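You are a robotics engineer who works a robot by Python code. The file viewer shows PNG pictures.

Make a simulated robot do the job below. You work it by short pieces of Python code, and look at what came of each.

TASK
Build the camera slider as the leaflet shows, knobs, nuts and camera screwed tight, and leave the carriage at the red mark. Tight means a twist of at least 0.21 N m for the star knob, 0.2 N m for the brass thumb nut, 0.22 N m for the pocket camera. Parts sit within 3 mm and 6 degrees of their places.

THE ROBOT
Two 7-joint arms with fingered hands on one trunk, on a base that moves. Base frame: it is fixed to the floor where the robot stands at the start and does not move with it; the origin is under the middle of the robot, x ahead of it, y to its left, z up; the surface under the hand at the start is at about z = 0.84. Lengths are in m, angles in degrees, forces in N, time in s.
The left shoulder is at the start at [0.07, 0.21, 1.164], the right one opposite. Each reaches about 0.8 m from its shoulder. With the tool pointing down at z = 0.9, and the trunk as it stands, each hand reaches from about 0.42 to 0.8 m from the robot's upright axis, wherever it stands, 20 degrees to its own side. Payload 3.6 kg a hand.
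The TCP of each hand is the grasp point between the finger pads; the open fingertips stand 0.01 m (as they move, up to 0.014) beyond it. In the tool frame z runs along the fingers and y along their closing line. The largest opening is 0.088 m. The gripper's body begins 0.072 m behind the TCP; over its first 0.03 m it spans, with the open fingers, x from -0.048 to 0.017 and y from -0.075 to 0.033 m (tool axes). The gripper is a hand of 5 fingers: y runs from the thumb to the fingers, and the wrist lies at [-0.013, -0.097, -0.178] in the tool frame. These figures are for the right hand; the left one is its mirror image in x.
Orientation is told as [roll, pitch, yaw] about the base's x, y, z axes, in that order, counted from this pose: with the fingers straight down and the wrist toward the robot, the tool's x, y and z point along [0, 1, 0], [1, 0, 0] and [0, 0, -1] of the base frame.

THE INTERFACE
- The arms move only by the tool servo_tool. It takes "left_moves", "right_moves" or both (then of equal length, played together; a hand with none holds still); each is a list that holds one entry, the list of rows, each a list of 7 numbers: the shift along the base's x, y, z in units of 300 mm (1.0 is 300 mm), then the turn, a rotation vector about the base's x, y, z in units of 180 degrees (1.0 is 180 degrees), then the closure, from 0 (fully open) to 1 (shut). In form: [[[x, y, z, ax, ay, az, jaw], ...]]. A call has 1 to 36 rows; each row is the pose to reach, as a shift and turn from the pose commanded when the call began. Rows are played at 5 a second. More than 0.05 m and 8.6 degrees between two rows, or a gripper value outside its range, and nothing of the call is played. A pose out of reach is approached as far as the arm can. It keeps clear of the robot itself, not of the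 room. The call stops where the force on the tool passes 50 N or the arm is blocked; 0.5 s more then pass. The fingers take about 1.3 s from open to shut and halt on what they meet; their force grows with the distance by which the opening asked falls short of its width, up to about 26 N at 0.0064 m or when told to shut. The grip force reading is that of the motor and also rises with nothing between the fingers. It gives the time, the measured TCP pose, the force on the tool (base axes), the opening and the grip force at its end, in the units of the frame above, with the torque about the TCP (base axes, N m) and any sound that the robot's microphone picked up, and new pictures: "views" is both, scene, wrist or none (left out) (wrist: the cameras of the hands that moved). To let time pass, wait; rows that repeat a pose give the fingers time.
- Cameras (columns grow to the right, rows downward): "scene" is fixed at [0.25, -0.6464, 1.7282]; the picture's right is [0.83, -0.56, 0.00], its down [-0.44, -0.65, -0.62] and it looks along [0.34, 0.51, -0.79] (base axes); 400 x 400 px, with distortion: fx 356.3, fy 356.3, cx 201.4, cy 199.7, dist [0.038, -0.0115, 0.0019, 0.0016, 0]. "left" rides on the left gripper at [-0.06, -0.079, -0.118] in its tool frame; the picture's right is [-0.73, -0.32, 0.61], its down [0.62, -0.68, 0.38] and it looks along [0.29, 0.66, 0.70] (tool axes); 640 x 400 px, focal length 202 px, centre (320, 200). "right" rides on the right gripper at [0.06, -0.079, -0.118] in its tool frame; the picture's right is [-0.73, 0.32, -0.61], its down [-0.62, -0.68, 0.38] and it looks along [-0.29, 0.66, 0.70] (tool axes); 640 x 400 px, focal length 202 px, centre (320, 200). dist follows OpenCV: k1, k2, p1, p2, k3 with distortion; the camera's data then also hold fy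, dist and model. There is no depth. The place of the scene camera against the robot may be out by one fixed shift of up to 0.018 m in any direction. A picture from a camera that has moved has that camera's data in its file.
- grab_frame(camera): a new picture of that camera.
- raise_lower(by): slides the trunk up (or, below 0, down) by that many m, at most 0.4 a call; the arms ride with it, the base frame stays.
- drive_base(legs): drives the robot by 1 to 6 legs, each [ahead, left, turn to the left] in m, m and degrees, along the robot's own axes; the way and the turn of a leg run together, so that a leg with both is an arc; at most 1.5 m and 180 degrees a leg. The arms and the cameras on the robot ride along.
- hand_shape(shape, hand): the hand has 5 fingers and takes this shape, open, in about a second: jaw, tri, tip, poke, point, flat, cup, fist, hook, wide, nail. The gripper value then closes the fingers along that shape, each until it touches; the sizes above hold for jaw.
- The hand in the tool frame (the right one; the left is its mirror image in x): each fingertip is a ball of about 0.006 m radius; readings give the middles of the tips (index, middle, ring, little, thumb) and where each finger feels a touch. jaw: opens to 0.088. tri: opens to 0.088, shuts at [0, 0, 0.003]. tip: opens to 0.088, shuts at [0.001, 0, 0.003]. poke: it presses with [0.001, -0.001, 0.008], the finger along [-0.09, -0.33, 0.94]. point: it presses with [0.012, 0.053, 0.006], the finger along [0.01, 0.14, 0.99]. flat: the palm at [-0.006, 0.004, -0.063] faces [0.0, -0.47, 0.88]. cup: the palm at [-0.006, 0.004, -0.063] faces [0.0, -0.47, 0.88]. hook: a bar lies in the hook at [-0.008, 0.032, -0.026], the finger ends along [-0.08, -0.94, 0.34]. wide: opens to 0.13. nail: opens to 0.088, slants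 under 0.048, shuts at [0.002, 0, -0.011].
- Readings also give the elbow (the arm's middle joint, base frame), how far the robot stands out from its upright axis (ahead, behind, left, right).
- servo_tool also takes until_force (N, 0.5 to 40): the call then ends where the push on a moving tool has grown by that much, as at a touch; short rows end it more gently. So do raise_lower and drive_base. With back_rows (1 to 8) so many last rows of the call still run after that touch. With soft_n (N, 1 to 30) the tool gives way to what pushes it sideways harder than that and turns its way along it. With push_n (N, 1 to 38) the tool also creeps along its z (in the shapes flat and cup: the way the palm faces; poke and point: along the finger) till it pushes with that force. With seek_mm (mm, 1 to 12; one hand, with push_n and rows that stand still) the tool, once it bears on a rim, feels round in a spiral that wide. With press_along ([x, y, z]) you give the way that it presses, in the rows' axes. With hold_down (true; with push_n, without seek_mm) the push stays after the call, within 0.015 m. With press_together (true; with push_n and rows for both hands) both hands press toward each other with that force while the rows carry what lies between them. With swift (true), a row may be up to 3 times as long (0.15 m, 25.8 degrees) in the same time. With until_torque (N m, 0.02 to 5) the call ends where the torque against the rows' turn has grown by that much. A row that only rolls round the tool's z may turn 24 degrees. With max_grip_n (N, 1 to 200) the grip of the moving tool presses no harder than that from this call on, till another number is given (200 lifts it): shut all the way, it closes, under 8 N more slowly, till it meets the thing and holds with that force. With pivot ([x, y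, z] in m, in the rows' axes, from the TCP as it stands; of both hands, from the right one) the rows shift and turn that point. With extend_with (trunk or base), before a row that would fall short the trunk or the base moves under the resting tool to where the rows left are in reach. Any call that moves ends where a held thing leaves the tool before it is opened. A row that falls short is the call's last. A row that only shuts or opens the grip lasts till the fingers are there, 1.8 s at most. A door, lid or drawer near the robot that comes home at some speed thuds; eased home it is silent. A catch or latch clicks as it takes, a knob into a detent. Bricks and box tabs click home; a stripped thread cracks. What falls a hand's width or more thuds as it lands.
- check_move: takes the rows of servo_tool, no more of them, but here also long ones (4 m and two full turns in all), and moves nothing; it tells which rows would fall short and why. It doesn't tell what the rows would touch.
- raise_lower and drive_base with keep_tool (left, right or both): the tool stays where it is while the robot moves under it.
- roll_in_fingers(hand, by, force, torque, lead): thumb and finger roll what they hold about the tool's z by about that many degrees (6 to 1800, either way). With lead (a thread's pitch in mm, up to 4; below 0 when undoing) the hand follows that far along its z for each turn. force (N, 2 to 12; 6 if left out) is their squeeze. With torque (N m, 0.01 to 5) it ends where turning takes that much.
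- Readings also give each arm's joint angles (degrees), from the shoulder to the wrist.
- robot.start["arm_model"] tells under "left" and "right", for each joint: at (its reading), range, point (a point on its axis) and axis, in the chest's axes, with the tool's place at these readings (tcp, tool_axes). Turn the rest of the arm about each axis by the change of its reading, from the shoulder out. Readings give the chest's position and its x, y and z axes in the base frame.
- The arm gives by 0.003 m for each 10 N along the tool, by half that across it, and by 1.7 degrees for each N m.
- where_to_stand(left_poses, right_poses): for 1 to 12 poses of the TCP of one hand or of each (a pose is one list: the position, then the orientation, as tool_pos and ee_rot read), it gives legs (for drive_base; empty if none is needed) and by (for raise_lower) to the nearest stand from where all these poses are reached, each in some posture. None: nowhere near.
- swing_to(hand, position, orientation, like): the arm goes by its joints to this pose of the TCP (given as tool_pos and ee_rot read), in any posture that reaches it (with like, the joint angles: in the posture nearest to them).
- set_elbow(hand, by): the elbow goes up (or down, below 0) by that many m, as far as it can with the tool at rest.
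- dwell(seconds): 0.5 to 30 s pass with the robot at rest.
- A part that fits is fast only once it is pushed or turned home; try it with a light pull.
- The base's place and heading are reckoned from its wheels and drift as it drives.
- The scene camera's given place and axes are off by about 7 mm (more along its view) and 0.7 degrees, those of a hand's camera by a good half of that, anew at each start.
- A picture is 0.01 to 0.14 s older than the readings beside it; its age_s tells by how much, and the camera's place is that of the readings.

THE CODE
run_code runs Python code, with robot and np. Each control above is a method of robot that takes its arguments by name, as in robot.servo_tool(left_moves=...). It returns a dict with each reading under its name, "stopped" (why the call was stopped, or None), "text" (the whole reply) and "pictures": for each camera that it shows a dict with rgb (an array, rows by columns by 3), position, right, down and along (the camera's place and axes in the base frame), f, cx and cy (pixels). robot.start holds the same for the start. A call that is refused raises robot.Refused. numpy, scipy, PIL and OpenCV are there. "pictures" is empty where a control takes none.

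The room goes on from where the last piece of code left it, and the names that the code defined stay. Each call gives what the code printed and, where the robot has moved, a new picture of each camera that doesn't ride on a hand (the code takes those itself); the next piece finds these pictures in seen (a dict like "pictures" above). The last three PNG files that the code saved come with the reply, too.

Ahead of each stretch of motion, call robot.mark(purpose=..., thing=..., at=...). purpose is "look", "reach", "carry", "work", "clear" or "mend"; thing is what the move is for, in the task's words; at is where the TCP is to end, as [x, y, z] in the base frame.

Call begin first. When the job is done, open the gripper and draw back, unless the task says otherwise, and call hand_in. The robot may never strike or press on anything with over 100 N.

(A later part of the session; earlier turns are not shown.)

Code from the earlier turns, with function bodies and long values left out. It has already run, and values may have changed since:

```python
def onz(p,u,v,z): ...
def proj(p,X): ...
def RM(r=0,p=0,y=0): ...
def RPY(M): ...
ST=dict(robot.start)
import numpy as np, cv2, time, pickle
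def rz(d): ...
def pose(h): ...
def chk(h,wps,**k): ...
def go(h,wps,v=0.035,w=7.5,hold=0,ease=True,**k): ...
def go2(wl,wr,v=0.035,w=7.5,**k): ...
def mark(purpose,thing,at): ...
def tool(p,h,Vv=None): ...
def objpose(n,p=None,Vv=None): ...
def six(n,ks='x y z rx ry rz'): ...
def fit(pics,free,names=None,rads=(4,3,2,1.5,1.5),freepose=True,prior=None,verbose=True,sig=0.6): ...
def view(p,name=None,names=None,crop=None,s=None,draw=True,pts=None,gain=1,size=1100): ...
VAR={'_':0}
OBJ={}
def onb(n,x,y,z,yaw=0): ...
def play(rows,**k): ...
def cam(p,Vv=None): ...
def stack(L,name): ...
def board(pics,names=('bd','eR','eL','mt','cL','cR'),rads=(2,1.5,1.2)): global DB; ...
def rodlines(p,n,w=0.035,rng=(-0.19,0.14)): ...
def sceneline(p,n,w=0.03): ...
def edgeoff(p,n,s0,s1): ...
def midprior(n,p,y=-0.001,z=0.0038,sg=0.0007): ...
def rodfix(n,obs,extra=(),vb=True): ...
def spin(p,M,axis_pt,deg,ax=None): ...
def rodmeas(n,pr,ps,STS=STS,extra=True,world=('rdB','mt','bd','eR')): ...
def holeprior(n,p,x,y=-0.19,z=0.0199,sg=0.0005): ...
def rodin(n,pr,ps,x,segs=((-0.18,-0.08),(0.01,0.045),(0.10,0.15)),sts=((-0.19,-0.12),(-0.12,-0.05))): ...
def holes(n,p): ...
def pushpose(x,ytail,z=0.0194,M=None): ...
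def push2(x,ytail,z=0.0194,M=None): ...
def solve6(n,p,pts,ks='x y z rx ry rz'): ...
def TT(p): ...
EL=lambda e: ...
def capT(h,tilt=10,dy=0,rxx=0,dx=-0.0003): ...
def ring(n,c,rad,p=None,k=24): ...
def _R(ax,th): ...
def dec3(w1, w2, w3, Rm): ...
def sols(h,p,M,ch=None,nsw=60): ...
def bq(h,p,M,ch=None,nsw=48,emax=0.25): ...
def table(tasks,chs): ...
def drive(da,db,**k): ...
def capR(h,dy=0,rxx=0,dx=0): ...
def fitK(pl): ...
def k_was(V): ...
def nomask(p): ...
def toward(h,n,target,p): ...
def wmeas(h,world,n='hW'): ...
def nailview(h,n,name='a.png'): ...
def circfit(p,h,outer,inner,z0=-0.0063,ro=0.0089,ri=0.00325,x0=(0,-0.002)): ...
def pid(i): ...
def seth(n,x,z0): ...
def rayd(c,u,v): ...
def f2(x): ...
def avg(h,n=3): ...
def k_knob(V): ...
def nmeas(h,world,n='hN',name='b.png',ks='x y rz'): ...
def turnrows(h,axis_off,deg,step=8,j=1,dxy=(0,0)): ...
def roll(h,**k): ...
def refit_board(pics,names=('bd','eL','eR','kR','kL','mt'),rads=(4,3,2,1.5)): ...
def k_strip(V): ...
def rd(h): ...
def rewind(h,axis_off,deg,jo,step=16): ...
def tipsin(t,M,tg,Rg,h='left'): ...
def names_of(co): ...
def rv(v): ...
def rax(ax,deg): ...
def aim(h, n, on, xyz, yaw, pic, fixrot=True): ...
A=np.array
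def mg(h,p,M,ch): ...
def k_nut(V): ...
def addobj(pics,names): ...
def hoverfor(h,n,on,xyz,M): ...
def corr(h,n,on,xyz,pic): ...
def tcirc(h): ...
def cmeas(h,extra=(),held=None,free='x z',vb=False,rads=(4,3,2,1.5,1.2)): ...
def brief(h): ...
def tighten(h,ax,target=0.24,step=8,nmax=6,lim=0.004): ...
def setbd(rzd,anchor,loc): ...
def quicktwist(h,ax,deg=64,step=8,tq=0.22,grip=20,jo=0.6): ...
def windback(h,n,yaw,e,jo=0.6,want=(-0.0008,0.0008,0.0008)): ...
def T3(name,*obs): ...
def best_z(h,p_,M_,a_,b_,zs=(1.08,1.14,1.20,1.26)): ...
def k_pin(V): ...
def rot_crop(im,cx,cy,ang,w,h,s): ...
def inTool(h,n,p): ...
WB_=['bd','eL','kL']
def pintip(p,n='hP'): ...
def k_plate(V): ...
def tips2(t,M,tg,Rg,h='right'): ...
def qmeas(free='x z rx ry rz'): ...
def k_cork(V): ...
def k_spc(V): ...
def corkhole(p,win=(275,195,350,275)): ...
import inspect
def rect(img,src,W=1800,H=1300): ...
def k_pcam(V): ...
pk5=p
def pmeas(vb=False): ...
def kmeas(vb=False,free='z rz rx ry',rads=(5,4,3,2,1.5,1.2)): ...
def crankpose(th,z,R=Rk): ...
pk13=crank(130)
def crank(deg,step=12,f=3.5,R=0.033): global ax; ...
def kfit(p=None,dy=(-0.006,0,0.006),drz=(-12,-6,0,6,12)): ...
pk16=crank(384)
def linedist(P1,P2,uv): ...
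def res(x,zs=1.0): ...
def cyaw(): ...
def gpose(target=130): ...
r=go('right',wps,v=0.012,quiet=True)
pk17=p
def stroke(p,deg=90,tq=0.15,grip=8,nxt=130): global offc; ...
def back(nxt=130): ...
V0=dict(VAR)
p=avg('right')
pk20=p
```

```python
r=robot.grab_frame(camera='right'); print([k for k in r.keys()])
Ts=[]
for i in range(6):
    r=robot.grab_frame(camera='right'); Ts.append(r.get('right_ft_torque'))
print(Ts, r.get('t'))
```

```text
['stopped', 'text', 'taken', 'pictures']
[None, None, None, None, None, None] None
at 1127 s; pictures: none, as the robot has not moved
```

```python
tv,Mv=tool(pk20,'right'); c_,_=onb('cc',0,0,0); a_,_=objpose('pc'); eax=Mv.T@(a_-tv); print(eax*1000)
rows=turnrows('right',eax,36,step=6)
r=play({'right':rows},until_torque=0.13,max_grip_n=20,quiet=True); print(r['stopped']); brief('right'); print(r['right_ft_torque'],[k for k in r if 'sound' in k or 'heard' in k], r['text'][-200:])
p=avg('right'); pk21=p
fit([p],['cc.y','cc.rz'],names=WB_+['cc','gN','gF','tN','tF','pR'],rads=(5,4,3,2,1.5,1.2),verbose=2)
VAR['pc.rz']-=(85.9-RPY(pose('right')[1])[2])-1
fit([p],six('pc'),names=['pc'],rads=(4,3,2,1.5,1.2),freepose=False)
view(p,'a.png',crop=(190,130,390,330),gain=1.8,names=['pc','cc','gN','gF','tN','tF','pL','pR','bd','eL'])
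```

```text
[-0.89003318 -0.70522218 34.45951269]
stopped in row 6 (right hand): the torque grew by the amount asked; the commanded pose is now the measured one
yaw 50.7 Tz 0.29 F [0.0, 1.5, 0.5] ff 19.5 touch [[0.0, 27.9, 3.3], None, [-0.3, -30.2, 3.1]] tips [[-0.6, 31.6, 2.5], [-9.0, -2.3, -48.4], [-0.8, -32.8, 3.2]]
[0.01, -0.03, 0.29] [] hest axes: [[0.9879, 0.1549, -0.0028], [-0.1549, 0.9879, -0.0017], [0.0025, 0.0021, 1.0]]
stopped in row 6 (right hand): the torque grew by the amount asked; the commanded pose is now the measured one
828/bd:90,0.31 828/cc:195,0.32 828/eL:184,0.20 828/gN:200,0.26 828/kL:80,0.20 828/pR:20,0.42 828/tN:83,0.44
  cc y 21.13(0.27) rz -1.35(0.12)
  r205 x 1.18(0.11) y 0.58(0.30) z -0.29(0.19) rx -0.01(0.07) ry -0.01(0.07) rz -0.08(0.04)
828/pc:115,0.31
  pc x -0.98(0.21) y -0.60(0.35) z 17.25(0.78) rx -5.18(0.57) ry -1.29(0.63) rz -1381.93(0.29)
at 1130 s; pictures: scene, a.png
```

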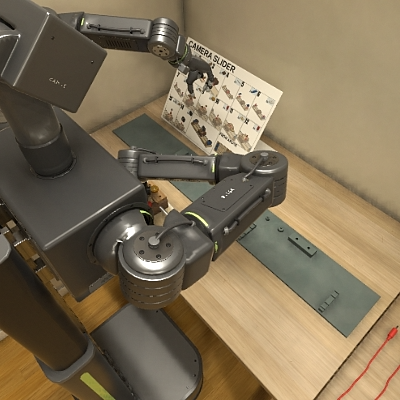

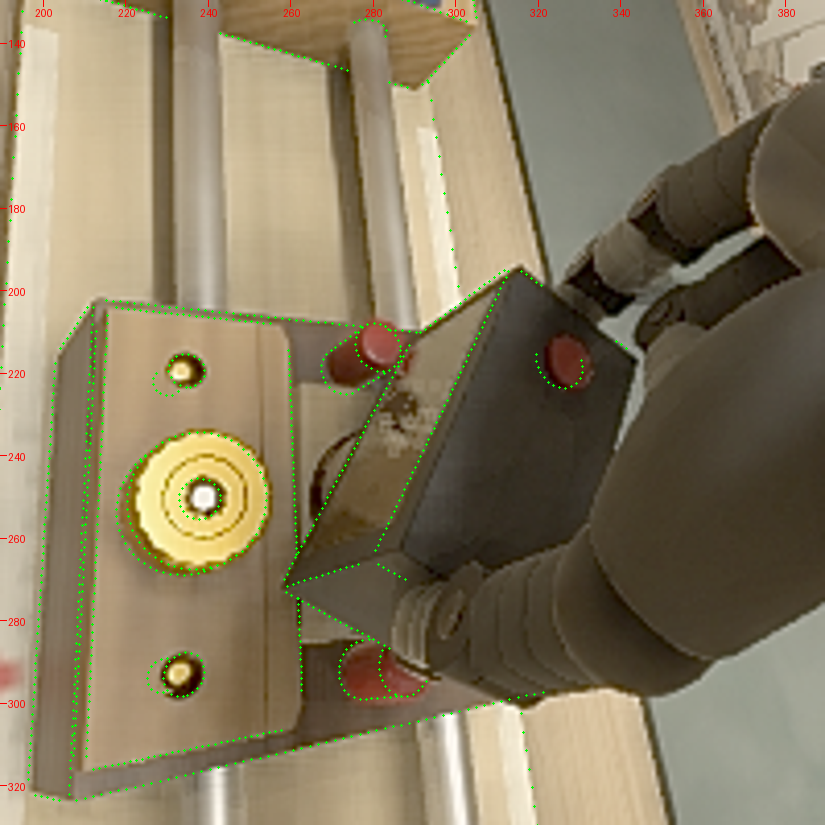

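```python
rows=turnrows('right',eax,12,step=6)
r=play({'right':rows},until_torque=0.12,max_grip_n=20,quiet=True); print(r['stopped']); brief('right'); print(r['right_ft_torque'], r['text'][-200:])
p=avg('right'); pk22=p
fit([p],['cc.y','cc.rz'],names=WB_+['cc','gN','gF','tN','tF','pR'],rads=(5,4,3,2,1.5,1.2),verbose=2)
VAR.update({'pc.x':-0.0009,'pc.y':-0.0003,'pc.z':0.0155,'pc.rx':0,'pc.ry':0}); VAR['pc.rz']-=11
fit([p],six('pc','x y rz'),names=['pc'],rads=(2,1.5,1.2),freepose=False)
fit([p],six('pc'),names=['pc'],rads=(1.5,1.2),freepose=False)
view(p,'a.png',crop=(190,130,390,330),gain=1.8,names=['pc','cc','gN','gF','tN','tF','pL','pR','bd','eL','pt'])
```

```text
None
yaw 38.8 Tz 0.45 F [-1.2, 2.0, 0.6] ff 20.3 touch [[0.2, 28.2, 3.0], None, [-1.2, -29.6, 2.6]] tips [[0.6, 31.4, 2.3], [-9.0, -2.3, -48.4], [-0.8, -32.8, 3.2]]
[0.06, 0.02, 0.45] ing: [0.2282, -0.2124, 9.0]
stands out: [0.61, 0.267, 0.523, 0.269]
chest position: [0.2307, -0.2085, 1.2439]
chest axes: [[0.9879, 0.1549, -0.0028], [-0.1549, 0.9879, -0.0014], [0.0025, 0.0019, 1.0]]
831/bd:96,0.28 831/cc:205,0.29 831/eL:212,0.23 831/gN:194,0.31 831/kL:95,0.23 831/pR:17,0.22 831/tN:83,0.42
  cc y 21.23(0.24) rz -1.17(0.11)
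  r206 x 0.92(0.10) y 0.49(0.27) z -0.45(0.18) rx -0.02(0.07) ry 0.04(0.07) rz -0.01(0.03)
831/pc:122,0.33
  pc x -0.59(0.12) y -0.28(0.16) rz -1392.77(0.28)
831/pc:124,0.23
  pc x -0.83(0.18) y 0.28(0.32) z 16.63(0.49) rx -0.02(0.42) ry 0.29(0.37) rz -1393.01(0.28)
at 1131 s; pictures: scene, a.png
```

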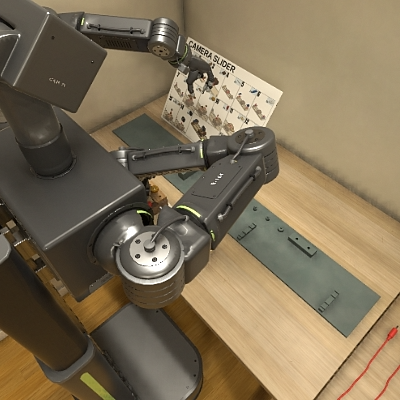

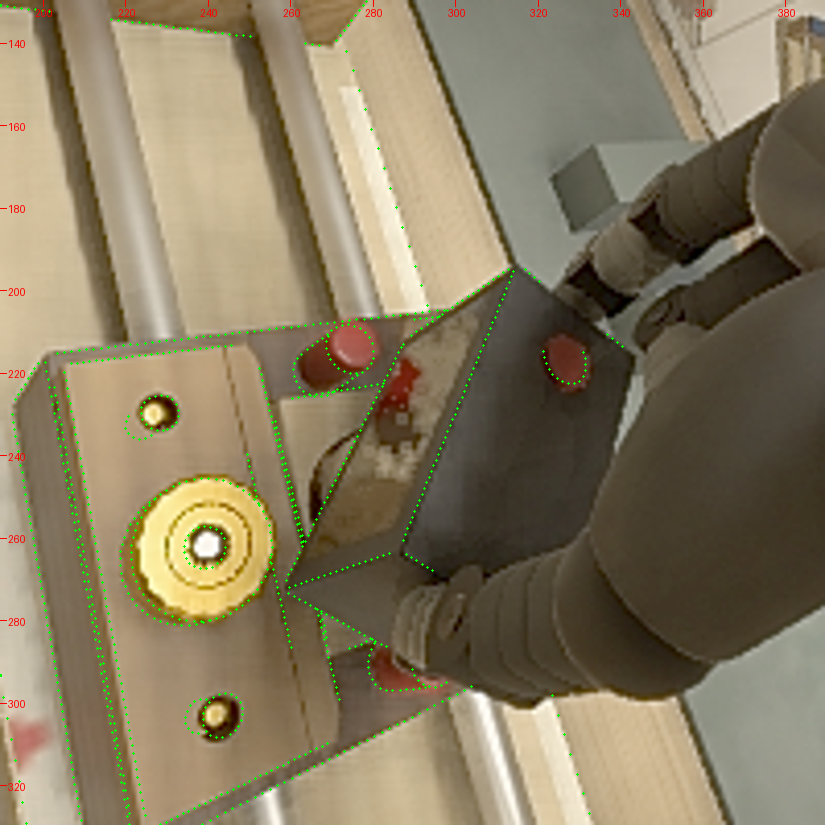

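```python
print([l for l in r['text'].split('\n') if any(w in l.lower() for w in ('sound','hear','crack','click','thud','micro'))], [k for k in r if not k.startswith(('left','right'))])
tv,Mv=tool(pk22,'right'); c_,_=onb('cc',0,0,0); a_,_=objpose('pc'); print((c_-a_)*1000)
rows=turnrows('right',eax,-6,step=3)
r=play({'right':rows},until_torque=0.6,quiet=True); print(r['stopped']); brief('right'); print(r['right_ft_torque'])
p=avg('right'); pk23=p
fit([p],['cc.y','cc.rz'],names=WB_+['cc','gN','gF','tN','tF','pR'],rads=(5,4,3,2,1.5,1.2),verbose=2)
VAR['pc.rz']+=3.5
fit([p],six('pc'),names=['pc'],rads=(2,1.5,1.2),freepose=False)
view(p,'a.png',crop=(230,180,340,320),gain=2,names=['pc','cc','gN','gF','tN','tF','pL','pR','pt'])
```

```text
[] ['stopped', 'text', 't', 'trunk travel left (down, up)', 'robot x, y, heading', 'stands out', 'chest position', 'chest axes', 'pictures']
[ -0.10513446   0.96589571 -62.23102289]
None
yaw 44.6 Tz 0.29 F [2.3, -1.9, 0.0] ff 19.8 touch [[-1.4, 28.6, 2.9], None, [2.6, -29.9, 3.1]] tips [[-0.8, 30.8, 3.0], [-9.0, -2.3, -48.4], [3.2, -33.5, 3.1]]
[-0.02, 0.01, 0.29]
834/bd:95,0.30 834/cc:210,0.41 834/eL:202,0.20 834/gN:197,0.26 834/kL:87,0.18 834/pR:23,0.50 834/tN:85,0.45
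  cc y 21.46(0.25) rz -1.24(0.12)
  r207 x 0.79(0.11) y -0.01(0.28) z 0.08(0.19) rx -0.00(0.07) ry -0.03(0.07) rz -0.06(0.04)
834/pc:128,0.19
  pc x -0.73(0.18) y 0.25(0.31) z 16.42(0.50) rx 0.53(0.33) ry -0.18(0.35) rz -1392.50(0.24)
at 1131 s; pictures: scene, a.png
```

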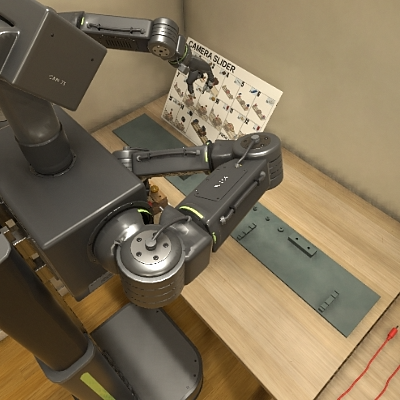

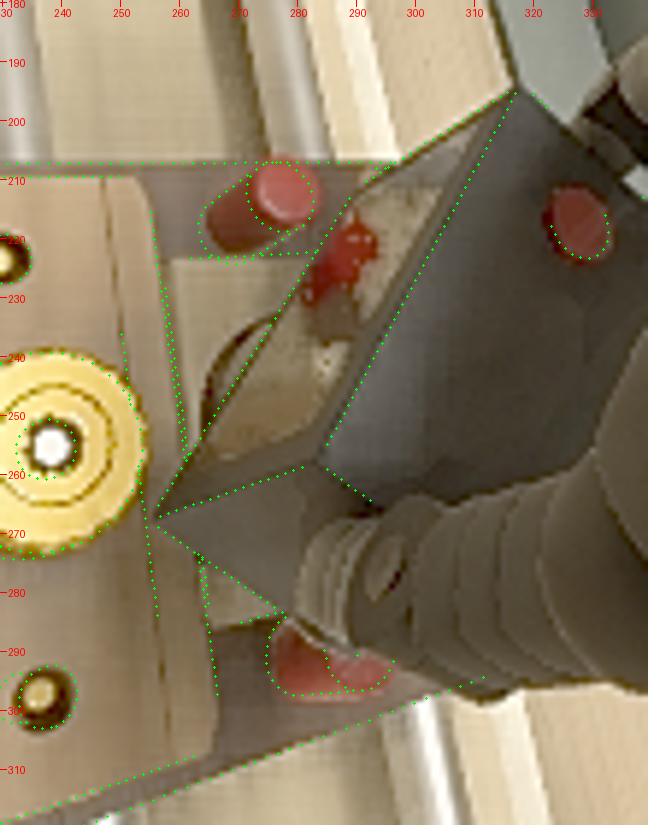

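```python
p0,M0=pose('right')
mark('clear','pocket camera',p0+A([0,-0.02,0.04]))
M1=rz(3)@M0
r=play({'right':[(p0,M1,0.05),(p0,M1,0.0)]},quiet=True); brief('right')
r=go('right',[(p0+A([0,0,0.022]),rz(3)@M1,0.0),(p0+A([0.0,-0.03,0.042]),RM(0,0,75),0.1)],quiet=True); brief('right')
p=avg('right',5); pk24=p
fit([p],['cc.y','cc.rz','cc.x'],names=WB_+['cc','gN','gF','tN','tF','pR'],rads=(5,4,3,2,1.5,1.2),verbose=2)
fit([p],six('pc'),names=['pc'],rads=(3,2,1.5,1.2),freepose=False)
view(p,'a.png',crop=(190,120,370,300),gain=1.7,names=['pc','cc','gN','gF','tN','tF','pL','pR','pt'])
view(p,'b.png',gain=1.2,draw=False)
```

```text
yaw 47.2 Tz 0.01 F [-0.2, -0.1, -0.2] ff 0.0 touch [[-1.4, 28.6, 2.9], None, [2.6, -29.9, 3.1]] tips [[0.1, 48.9, 2.3], [-8.5, -2.6, -39.6], [0.4, -50.1, 1.2]]
yaw 74.7 Tz 0.05 F [0.6, -0.2, 0.5] ff 0.0 touch [[-1.4, 28.6, 2.9], None, [2.6, -29.9, 3.1]] tips [[-0.3, 46.9, 3.0], [-8.5, -2.6, -39.6], [-0.2, -46.5, 1.8]]
839/bd:100,0.17 839/cc:210,0.17 839/eL:140,0.22 839/gF:60,0.29 839/gN:159,0.32 839/kL:55,0.18 839/pR:28,0.52 839/tF:47,0.34 839/tN:66,0.30
  cc y 21.51(0.32) rz -1.02(0.10) x 0.60(0.12)
  r209 x 1.64(0.21) y 0.22(0.42) z -0.77(0.22) rx -0.03(0.07) ry -0.02(0.08) rz 0.04(0.04)
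839/pc:125,0.12
  pc x -0.85(0.48) y -0.18(0.38) z 15.38(0.51) rx -0.85(0.48) ry 0.20(0.50) rz -1391.62(0.37)
at 1135 s; pictures: scene, a.png, b.png
```

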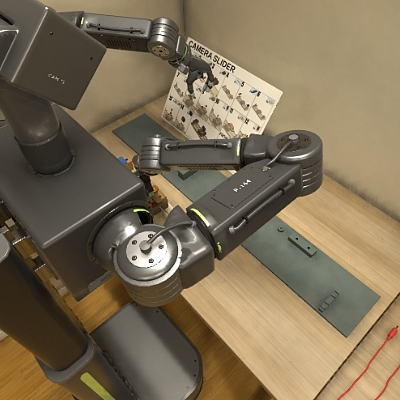

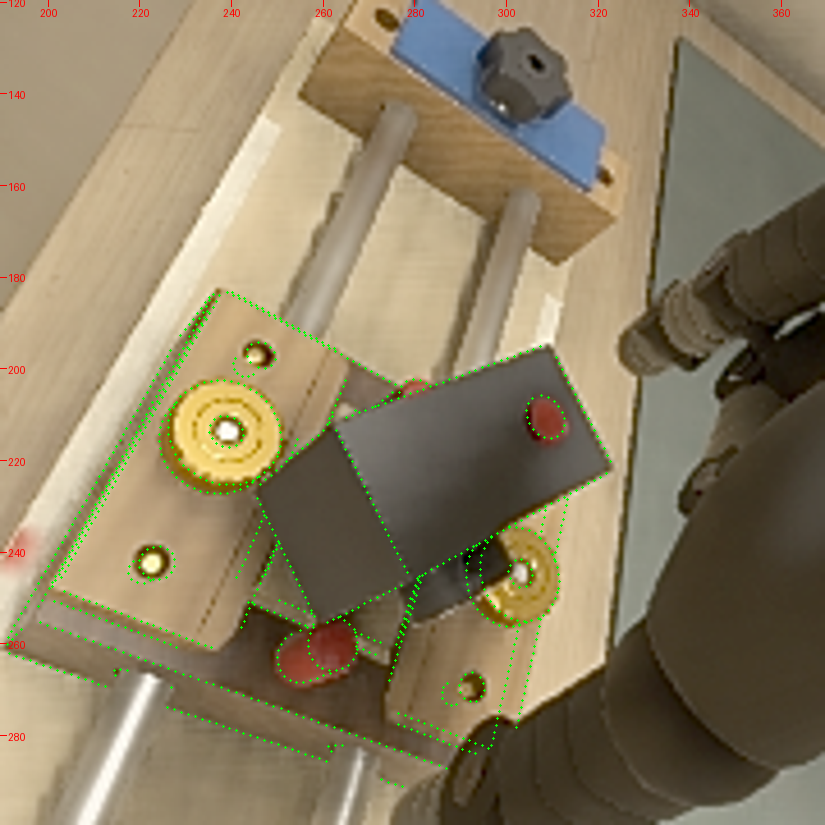

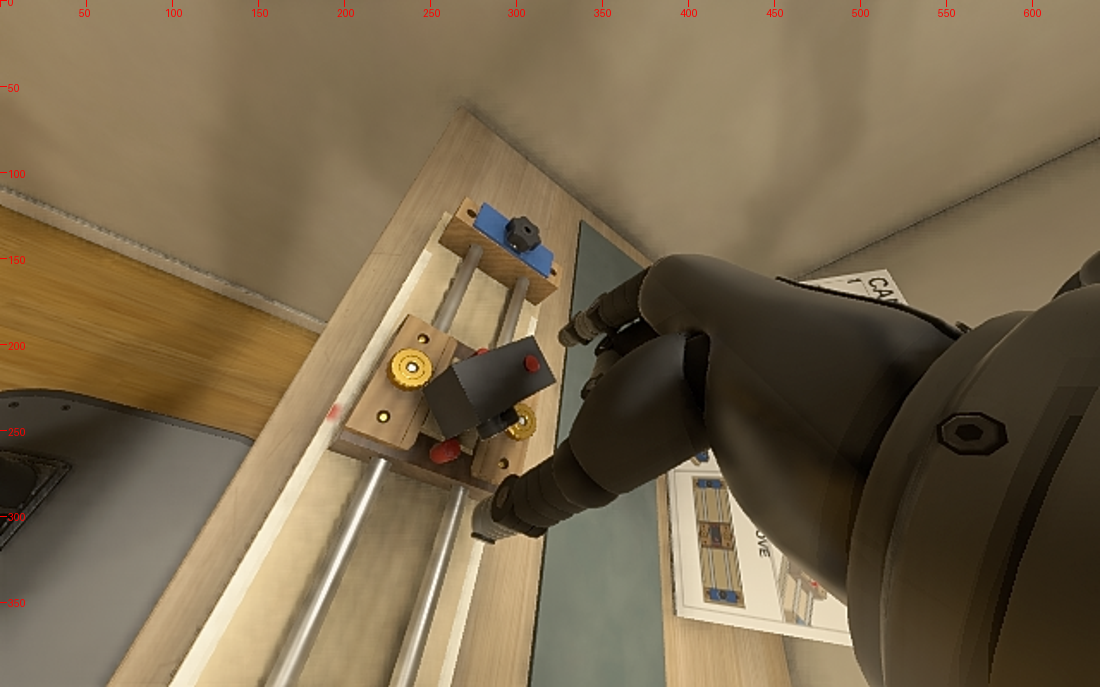

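```python
p=pk24
t,Rb=objpose('bd')
def redblob(p,X,rad=9):
    u=proj(cam(p),X); x0,y0=int(round(u[0])),int(round(u[1]))
    sub=p['rgb'][y0-rad:y0+rad+1,x0-rad:x0+rad+1].astype(float)
    w=np.clip((sub[...,0]-sub[...,1])/(sub[...,0]+1)-0.15,0,None)
    yy,xx=np.mgrid[-rad:rad+1,-rad:rad+1]
    return A([x0+(w*xx).sum()/w.sum(),y0+(w*yy).sum()/w.sum()])
for q in (pk24,pk22,pk20,pk16,pk13):
    X0=onz(cam(pk24),193.5,239.5,t[2]); u=redblob(q,X0,6); X=onz(cam(q),u[0],u[1],t[2]); print(np.round(u,1),np.round(Rb.T@(X-t)*1000,1))
u=proj(cam(pk5),t+Rb@A([0.062,0,0])); print(u)
u=redblob(pk5,t+Rb@A([0.062,0,0]),6); X=onz(cam(pk5),u[0],u[1],t[2]); print(np.round(Rb.T@(X-t)*1000,1))
print(VAR['eL.y'],VAR['eR.y'])
view(pk24,'a.png',crop=(175,220,215,260),draw=False,size=500)
```

```text
[193.4 239.5] [-62.1  -0.5   0. ]
[195.8 309. ] [-62.2  -0.5   0. ]
[191.  245.8] [-61.8  -0.3   0. ]
[209.7 238.4] [-63.5   0.1   0. ]
[241.8 197.8] [-61.6  -0.6   0. ]
[215.39339132 334.3906902 ]
[61.7 -0.8  0. ]
0.18999679760966592 -0.19
at 1135 s; pictures: a.png
```

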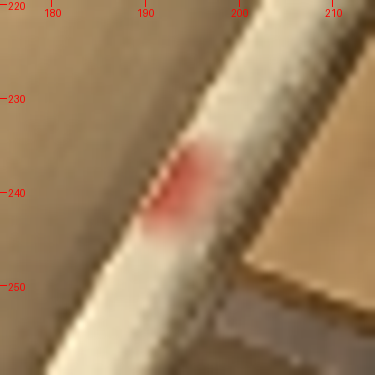

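```python
VAR['pt.x']+=-VAR['pc.y']; VAR['pt.y']+=VAR['pc.x']; VAR.update({'pc.x':0,'pc.y':0,'pc.rx':0,'pc.ry':0,'pc.z':0.0152})
y,t,M,eax,lg=gpose(50); print(y,t,lg,VAR['pt.x'],VAR['pt.y'])
tv,Mv=tool(pk24,'right'); p0,M0=pose('right'); offc=p0-tv; print(offc)
pg=t+offc-A([0,0,0.001])
mark('reach','carriage',t)
r=go('right',[(pg+A([0,-0.004,0.018]),RM(0,0,y+5),0.02),(pg,M,0.05)],v=0.02,quiet=True); brief('right')
p=avg('right'); pk25=p
fit([p],['cc.y','cc.rz'],names=WB_+['cc','gN','gF','tN','tF','pR'],rads=(5,4,3,2,1.5,1.2),verbose=2)
fit([p],['pt.x','pt.y','pc.rz'],names=['pc'],rads=(2,1.5,1.2),freepose=False)
inTool('right','pc',p)
view(p,'a.png',crop=(190,130,390,330),gain=1.8,names=['pc','cc','gN','gF','tN','tF','pL','pR','pt'])
```

```text
44.19343152829447 [ 0.4658241  -0.08639273  0.95691984] True 0.00048061157733358825 -0.0010523098557530133
[-0.00081095 -0.00051168  0.00135039]
yaw 43.7 Tz -0.03 F [0.5, 0.8, 0.0] ff 0.0 touch [[-1.4, 28.6, 2.9], None, [2.6, -29.9, 3.1]] tips [[0.2, 47.3, 1.6], [-8.5, -2.6, -39.6], [0.3, -47.5, 2.0]]
842/bd:105,0.22 842/cc:187,0.21 842/eL:204,0.22 842/gN:182,0.39 842/kL:86,0.22 842/pR:6,0.18 842/tN:87,0.36
  cc y 21.56(0.25) rz -0.83(0.13)
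  r210 x 0.77(0.10) y 0.39(0.28) z -0.10(0.17) rx -0.00(0.07) ry 0.03(0.06) rz 0.11(0.03)
842/pc:150,0.40
  pt x 0.64(0.12) y -1.10(0.09)
  pc rz -1391.02(0.25)
pc in tool [ 0.5 -1.3 34.3]
at 1137 s; pictures: scene, a.png
```

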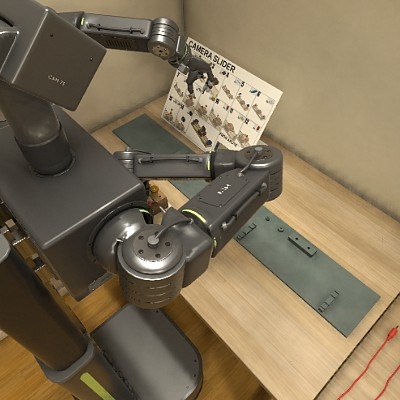

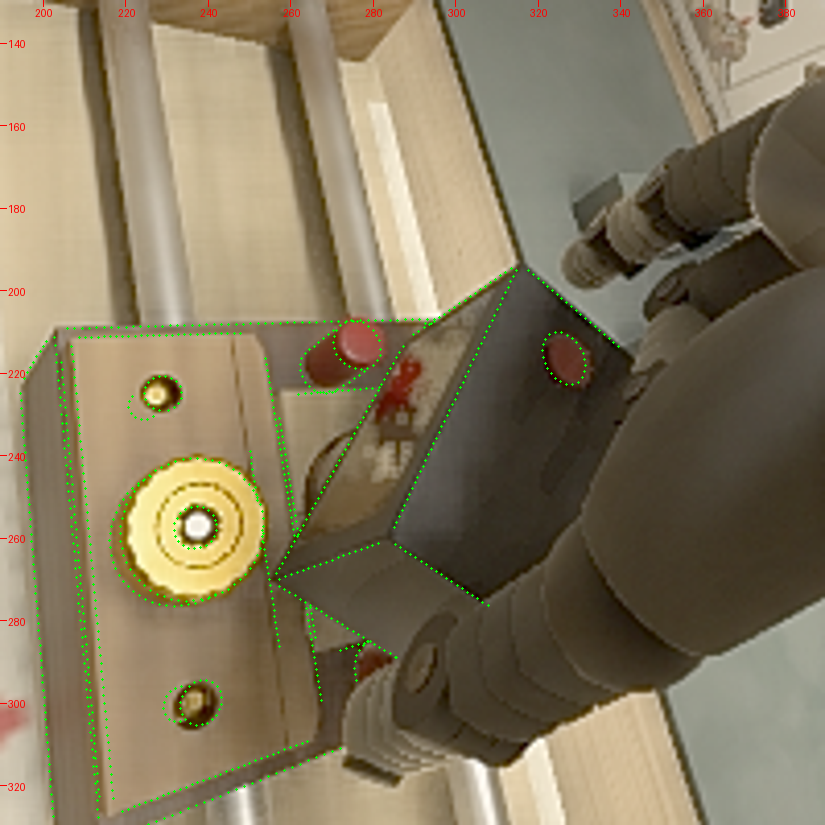

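```python
p0,M0=pose('right'); tv,Mv=tool(p,'right')
pg=p0+Mv@A([0.0003,-0.0003,0]); ey=Rb[:,1]; ex=Rb[:,0]
mark('work','carriage',pg-ey*0.022)
r=play({'right':[(pg,M0,0.14),(pg,M0,1)]},max_grip_n=10,quiet=True); brief('right')
rows=[(pg-ey*0.0225*i/6-ex*0.0005*i/6,M0,1) for i in range(1,7)]
r=play({'right':rows},until_force=7,quiet=True); print(r['stopped']); brief('right')
def fin():
    p=avg('right',4)
    fit([p],['cc.y','cc.rz','cc.x'],names=WB_+['cc','gN','gF','tN','tF'],rads=(5,4,3,2,1.5,1.2),verbose=2)
    fit([p],['pt.x','pt.y','pc.rz'],names=['pc'],rads=(3,2,1.5,1.2),freepose=False)
    V0=dict(VAR); fit([p],six('pc'),names=['pc'],rads=(2,1.5,1.2),freepose=False); VAR.update(V0)
    view(p,'a.png',crop=(180,130,390,340),gain=1.8,names=['pc','cc','gN','gF','tN','tF','pL','pR','pt'],pts=None)
    return p
VAR['cc.y']=0.001
pk26=fin()
```

```text
yaw 43.7 Tz 0.02 F [0.3, 1.4, 0.5] ff 10.4 touch [[0.0, 27.2, 2.9], None, [0.2, -30.6, 3.3]] tips [[-1.1, 30.3, 3.5], [-8.4, -3.1, -44.8], [0.0, -35.4, 2.9]]
None
yaw 43.7 Tz 0.01 F [0.4, 1.9, 0.2] ff 9.9 touch [[-0.1, 27.2, 2.7], None, [0.1, -30.8, 2.6]] tips [[-1.1, 30.3, 3.5], [-8.1, -1.2, -49.5], [0.0, -35.4, 2.9]]
846/bd:108,0.22 846/cc:202,0.27 846/eL:200,0.18 846/gF:1,1.16 846/gN:169,0.50 846/kL:84,0.23 846/tN:90,0.38
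  cc y 2.94(0.28) rz -0.57(0.14) x -0.02(0.14)
  r212 x 0.74(0.18) y 0.58(0.31) z -1.00(0.19) rx -0.00(0.07) ry 0.01(0.07) rz 0.04(0.04)
846/pc:111,0.43
  pt x -0.59(0.15) y -2.64(0.12)
  pc rz -1393.91(0.30)
846/pc:111,0.36
  pc x -0.27(0.22) y 0.33(0.31) z 17.10(0.52) rx -0.99(0.37) ry -0.16(0.40) rz -1394.01(0.32)
at 1140 s; pictures: scene, a.png
```

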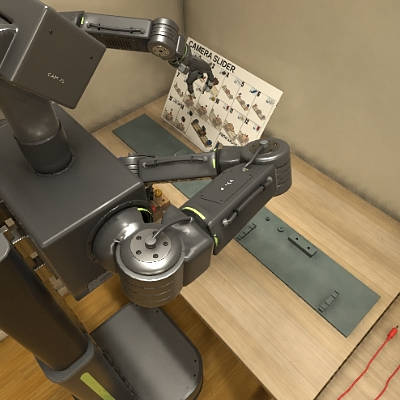

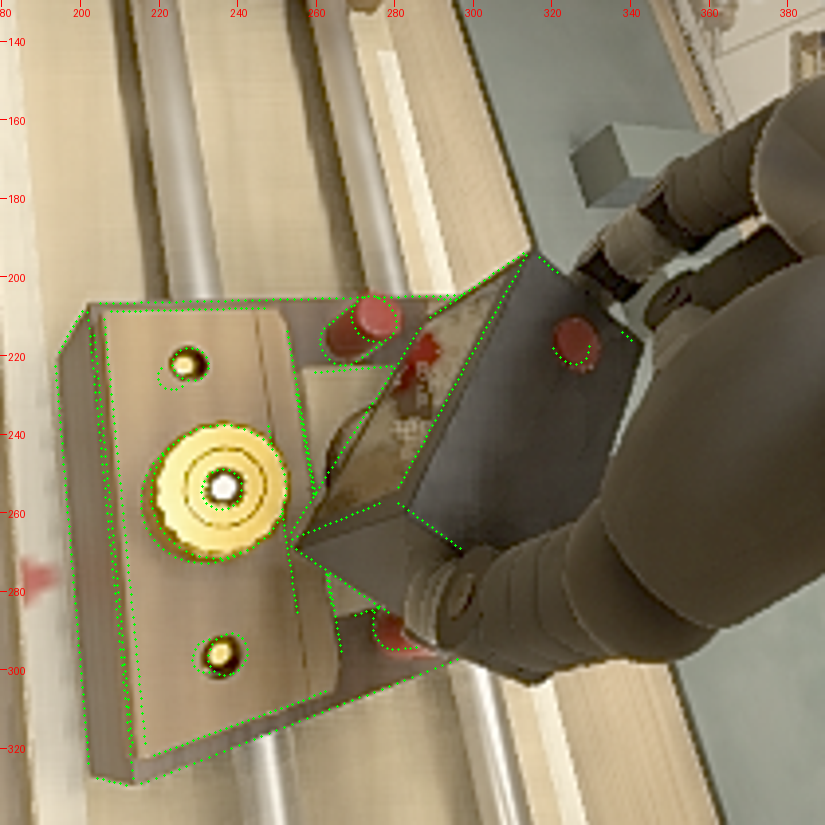

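```python
p0,M0=pose('right')
rows=[(p0-ey*0.0033*i/3,M0,1) for i in range(1,4)]
r=play({'right':rows},quiet=True); brief('right')
VAR['cc.y']=0.0; VAR['pc.rz']=-1391.5
pk27=fin()
```

```text
yaw 43.8 Tz 0.05 F [-0.1, 1.9, 1.2] ff 9.6 touch [[0.2, 26.8, 3.2], None, [0.4, -31.5, 3.3]] tips [[-1.1, 30.3, 3.5], [-8.1, -1.2, -49.5], [0.0, -35.4, 2.9]]
850/bd:107,0.23 850/cc:200,0.20 850/eL:201,0.19 850/gF:1,0.77 850/gN:166,0.47 850/kL:86,0.31 850/tN:88,0.37
  cc y -0.58(0.28) rz -0.68(0.13) x 0.05(0.15)
  r213 x 0.41(0.19) y 0.73(0.31) z -0.47(0.18) rx 0.02(0.07) ry 0.03(0.07) rz 0.00(0.05)
850/pc:105,0.54
  pt x -0.25(0.14) y -2.84(0.12)
  pc rz -1393.73(0.30)
850/pc:106,0.30
  pc x -0.45(0.19) y 0.31(0.29) z 17.02(0.47) rx -1.28(0.32) ry 0.07(0.36) rz -1393.54(0.31)
at 1142 s; pictures: scene, a.png
```

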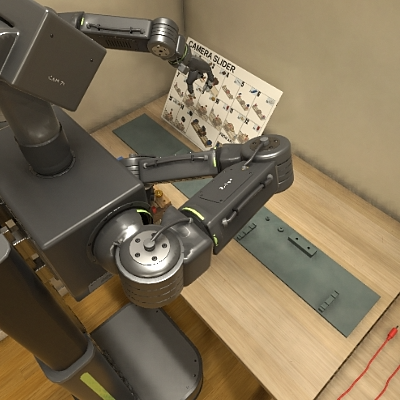

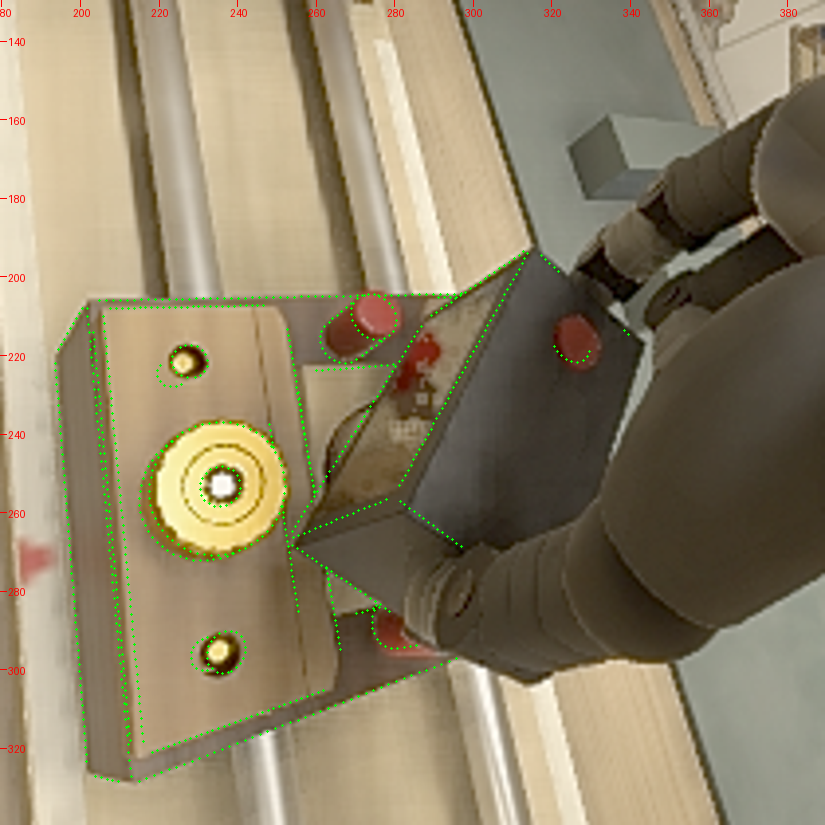

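```python
p0,M0=pose('right')
rows=[(p0+ey*0.0038*i/3,M0,1) for i in range(1,4)]
r=play({'right':rows},quiet=True); brief('right')
VAR['pc.rz']=-1391.3; VAR['pt.y']=-0.0005; VAR['pt.x']=0.0003
p=pk28=fin()
V0=dict(VAR); fit([p],['pt.y','pt.rz'],names=['pt','ck'],rads=(2.5,2,1.5,1.2),freepose=False); VAR.update(V0)
V0=dict(VAR); fit([pk27],['pt.y','pt.rz'],names=['pt','ck'],rads=(2.5,2,1.5,1.2),freepose=False) if False else None; VAR.update(V0)
```

```text
yaw 43.7 Tz 0.07 F [1.6, 0.2, 2.5] ff 10.2 touch [[-0.1, 27.0, 3.1], None, [-1.0, -30.6, 2.2]] tips [[-1.1, 30.3, 3.5], [-8.1, -1.2, -49.5], [-0.7, -35.0, 1.5]]
854/bd:106,0.22 854/cc:194,0.20 854/eL:202,0.22 854/gN:176,0.49 854/kL:83,0.27 854/tN:85,0.33
  cc y -0.80(0.29) rz -0.71(0.13) x -0.00(0.15)
  r214 x 0.57(0.19) y 0.30(0.32) z -0.50(0.19) rx 0.02(0.07) ry 0.03(0.07) rz 0.01(0.05)
854/pc:124,0.28
  pt x -0.28(0.14) y -2.05(0.10)
  pc rz -1390.43(0.22)
854/pc:125,0.13
  pc x -0.15(0.17) y 0.79(0.29) z 16.80(0.50) rx 0.24(0.31) ry -0.08(0.32) rz -1390.81(0.22)
854/ck:21,0.19 854/pt:53,0.44
  pt y -1.54(0.16) rz 88.24(0.53)
at 1143 s; pictures: scene, a.png
```

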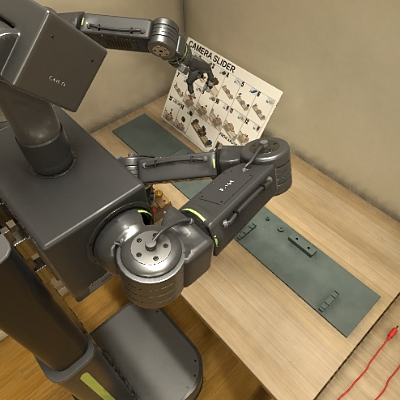

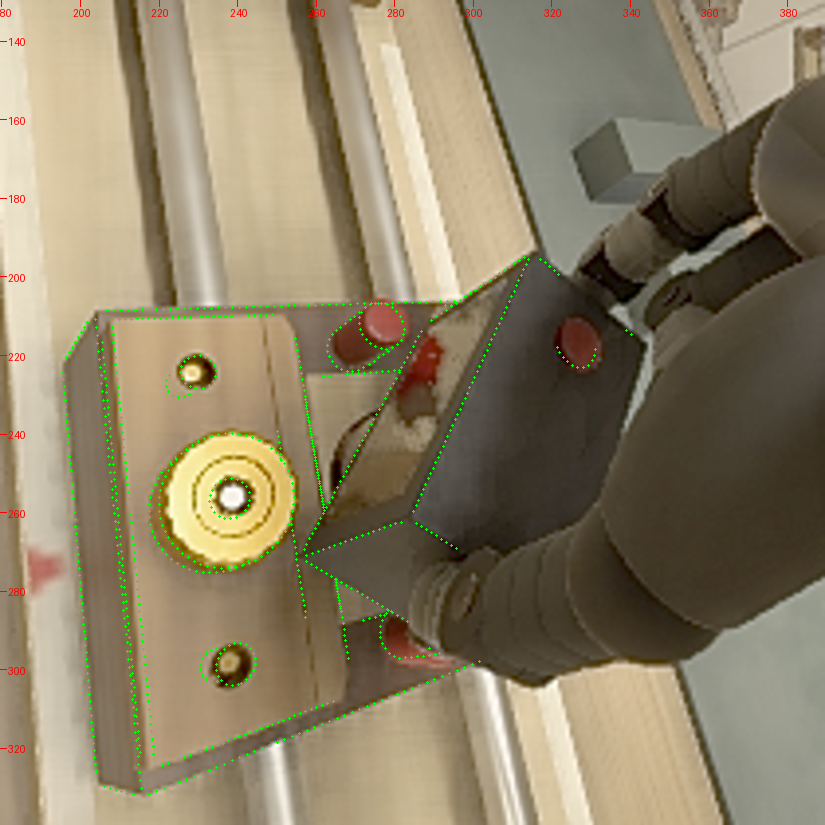

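```python
p0,M0=pose('right')
rows=[(p0+(ey*0.0022+A([-0.0003,0,0.001]))*i/2,M0,1) for i in range(1,3)]
r=play({'right':rows},quiet=True); brief('right')
VAR['pc.rz']=-1390.8; VAR['pt.y']=-0.0005; VAR['pt.x']=0.0
p=pk29=fin()
V0=dict(VAR); fit([p],['pt.y','pt.rz'],names=['pt','ck'],rads=(2.5,2,1.5,1.2),freepose=False); VAR.update(V0)
```

```text
yaw 43.8 Tz 0.06 F [0.4, -1.5, 1.0] ff 9.7 touch [[0.1, 26.2, 3.1], None, [-0.7, -31.6, 1.4]] tips [[-1.1, 30.3, 3.5], [-8.1, -1.2, -49.5], [-0.4, -36.3, 2.6]]
858/bd:103,0.25 858/cc:202,0.24 858/eL:198,0.24 858/gN:170,0.47 858/kL:81,0.22 858/tN:85,0.32
  cc y -0.69(0.28) rz -0.55(0.14) x 0.05(0.15)
  r215 x 0.80(0.19) y 0.64(0.32) z -0.87(0.18) rx 0.00(0.07) ry 0.01(0.07) rz 0.01(0.05)
858/pc:116,0.33
  pt x -0.91(0.15) y -0.42(0.11)
  pc rz -1389.77(0.27)
858/pc:126,0.14
  pc x -0.53(0.17) y 0.51(0.28) z 17.23(0.48) rx -0.66(0.34) ry 0.81(0.33) rz -1390.28(0.24)
858/ck:25,0.39 858/pt:50,0.22
  pt y -0.61(0.14) rz 90.81(0.51)
at 1143 s; pictures: scene, a.png
```

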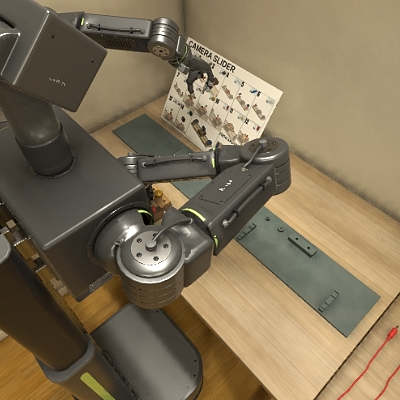

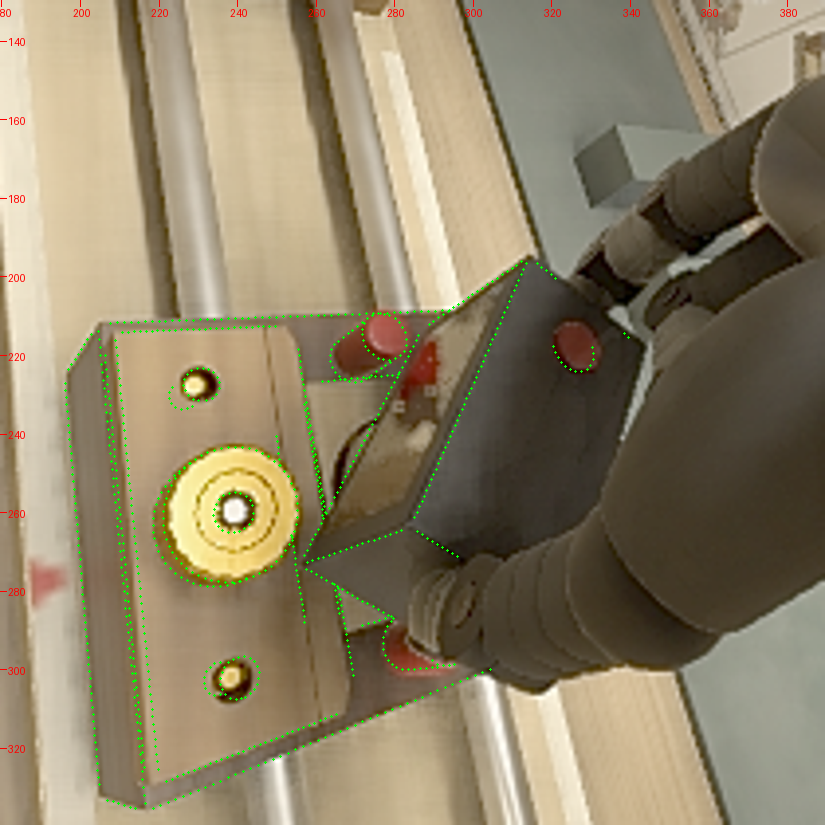

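```python
p0,M0=pose('right')
mark('clear','carriage',A([0.62,-0.27,1.06]))
r=play({'right':[(p0,M0,0.05),(p0,M0,0.0)]},quiet=True)
r=go('right',[(p0+A([0,0,0.025]),M0,0.0),(p0+A([0.025,-0.05,0.05]),RM(0,0,85),0.0)],quiet=True); brief('right')
p=avg('right',5); pk30=p
fit([p],['cc.y','cc.rz','cc.x'],names=WB_+['cc','gN','gF','tN','tF'],rads=(5,4,3,2,1.5,1.2),verbose=2)
fit([p],['pt.x','pt.y','pc.rz'],names=['pc'],rads=(3,2,1.5,1.2),freepose=False)
V0=dict(VAR); fit([p],six('pc'),names=['pc'],rads=(2,1.5,1.2),freepose=False); VAR.update(V0)
V0=dict(VAR); fit([p],six('pR','x y z rx ry'),names=['pR'],rads=(3,2,1.5,1.2),freepose=False); VAR.update(V0)
view(p,'a.png',crop=(160,100,340,290),gain=1.7,names=['pc','cc','gN','gF','tN','tF','pL','pR','pt','sp','ck'])
view(p,'b.png',crop=(160,100,340,290),gain=1.7,draw=False)
view(p,'c.png',gain=1.2,draw=False)
```

```text
yaw 84.6 Tz 0.0 F [-0.1, 1.2, 0.3] ff 0.2 touch [[0.1, 26.2, 3.1], None, [-0.7, -31.6, 1.4]] tips [[-0.1, 46.6, 2.7], [-8.0, -3.0, -39.5], [0.1, -50.4, 0.5]]
863/bd:110,0.19 863/cc:166,0.22 863/eL:122,0.15 863/gF:86,0.21 863/gN:104,0.33 863/kL:46,0.11 863/tF:56,0.27 863/tN:51,0.29
  cc y -0.46(0.38) rz -0.57(0.10) x 0.16(0.15)
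  r217 x 0.76(0.24) y -0.07(0.50) z -1.31(0.24) rx -0.05(0.07) ry -0.04(0.09) rz 0.09(0.04)
863/pc:134,0.20
  pt x -1.16(0.09) y 0.09(0.11)
  pc rz -1389.60(0.28)
863/pc:136,0.15
  pc x -0.35(0.40) y -0.27(0.21) z 15.45(0.49) rx -0.58(0.33) ry 0.37(0.35) rz -1389.49(0.29)
863/pR:17,0.17
  pR x 0.31(1.31) y -31.12(3.28) z 47.56(7.75) rx -6.73(5.41) ry 0.33(4.55)
at 1148 s; pictures: scene, a.png, b.png, c.png
```

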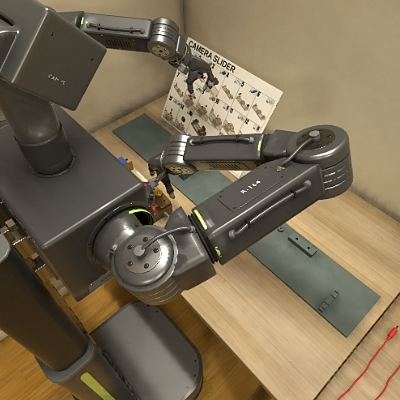

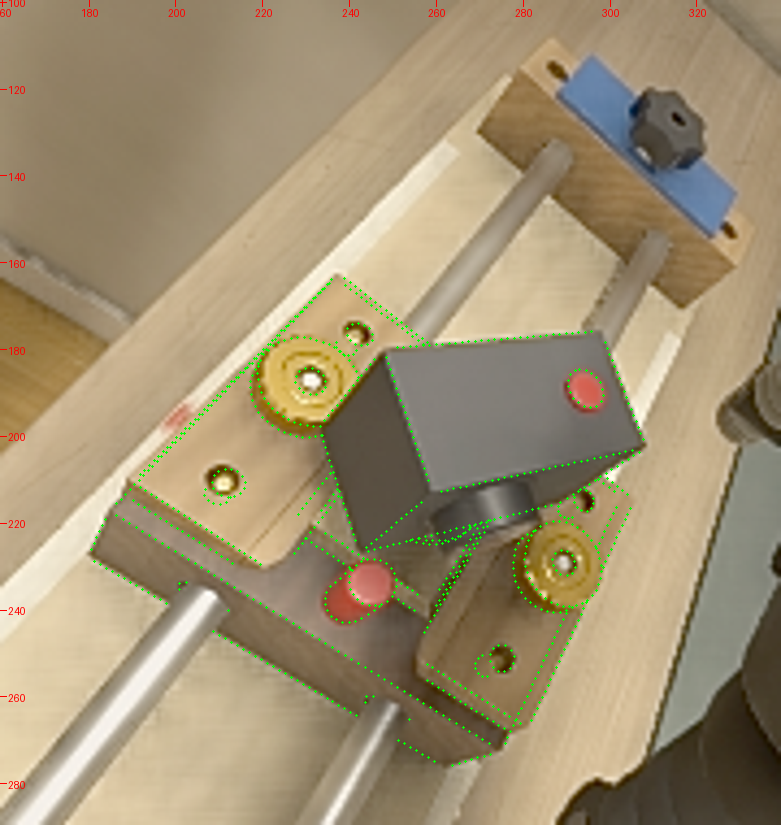

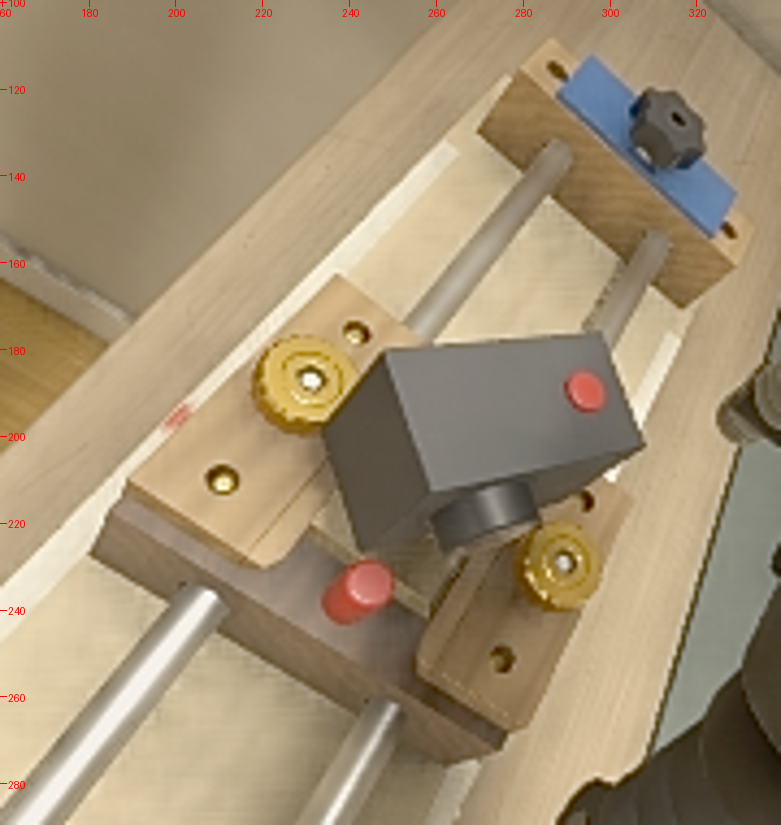

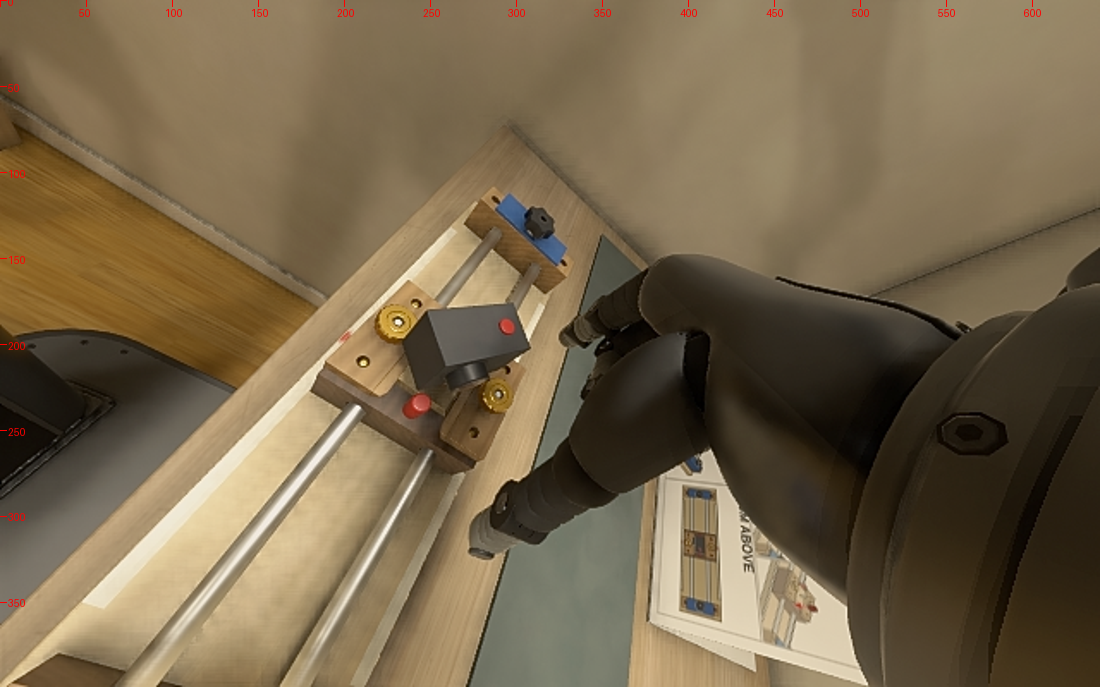

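```python
print([k for k in OBJ if OBJ[k]['kind']=='lf'], {k:round(v,3) for k,v in VAR.items() if k.startswith('lf')})
print(pose('left')[0],RPY(pose('left')[1]))
try:
    tl,Rl=objpose([k for k in OBJ if OBJ[k]['kind']=='lf'][0]); print(tl,Rl)
    pL_,ML_=pose('left'); 
    for e_ in ([0,0.062,0.009],[0,0.062,-0.05]): print(Rl.T@(pL_+ML_@A(e_)-tl))
except Exception as ex: print(ex)
pe=A([0.60,-0.33,1.06]); print(chk('right',[(pe,RM(0,0,45),0)]))
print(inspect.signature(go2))
```

```text
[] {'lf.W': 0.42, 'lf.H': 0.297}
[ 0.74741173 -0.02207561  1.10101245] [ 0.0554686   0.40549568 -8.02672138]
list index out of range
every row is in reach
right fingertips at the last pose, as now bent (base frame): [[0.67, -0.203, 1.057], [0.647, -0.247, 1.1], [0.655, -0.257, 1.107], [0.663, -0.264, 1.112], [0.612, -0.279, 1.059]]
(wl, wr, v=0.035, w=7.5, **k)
at 1150 s; pictures: scene
```

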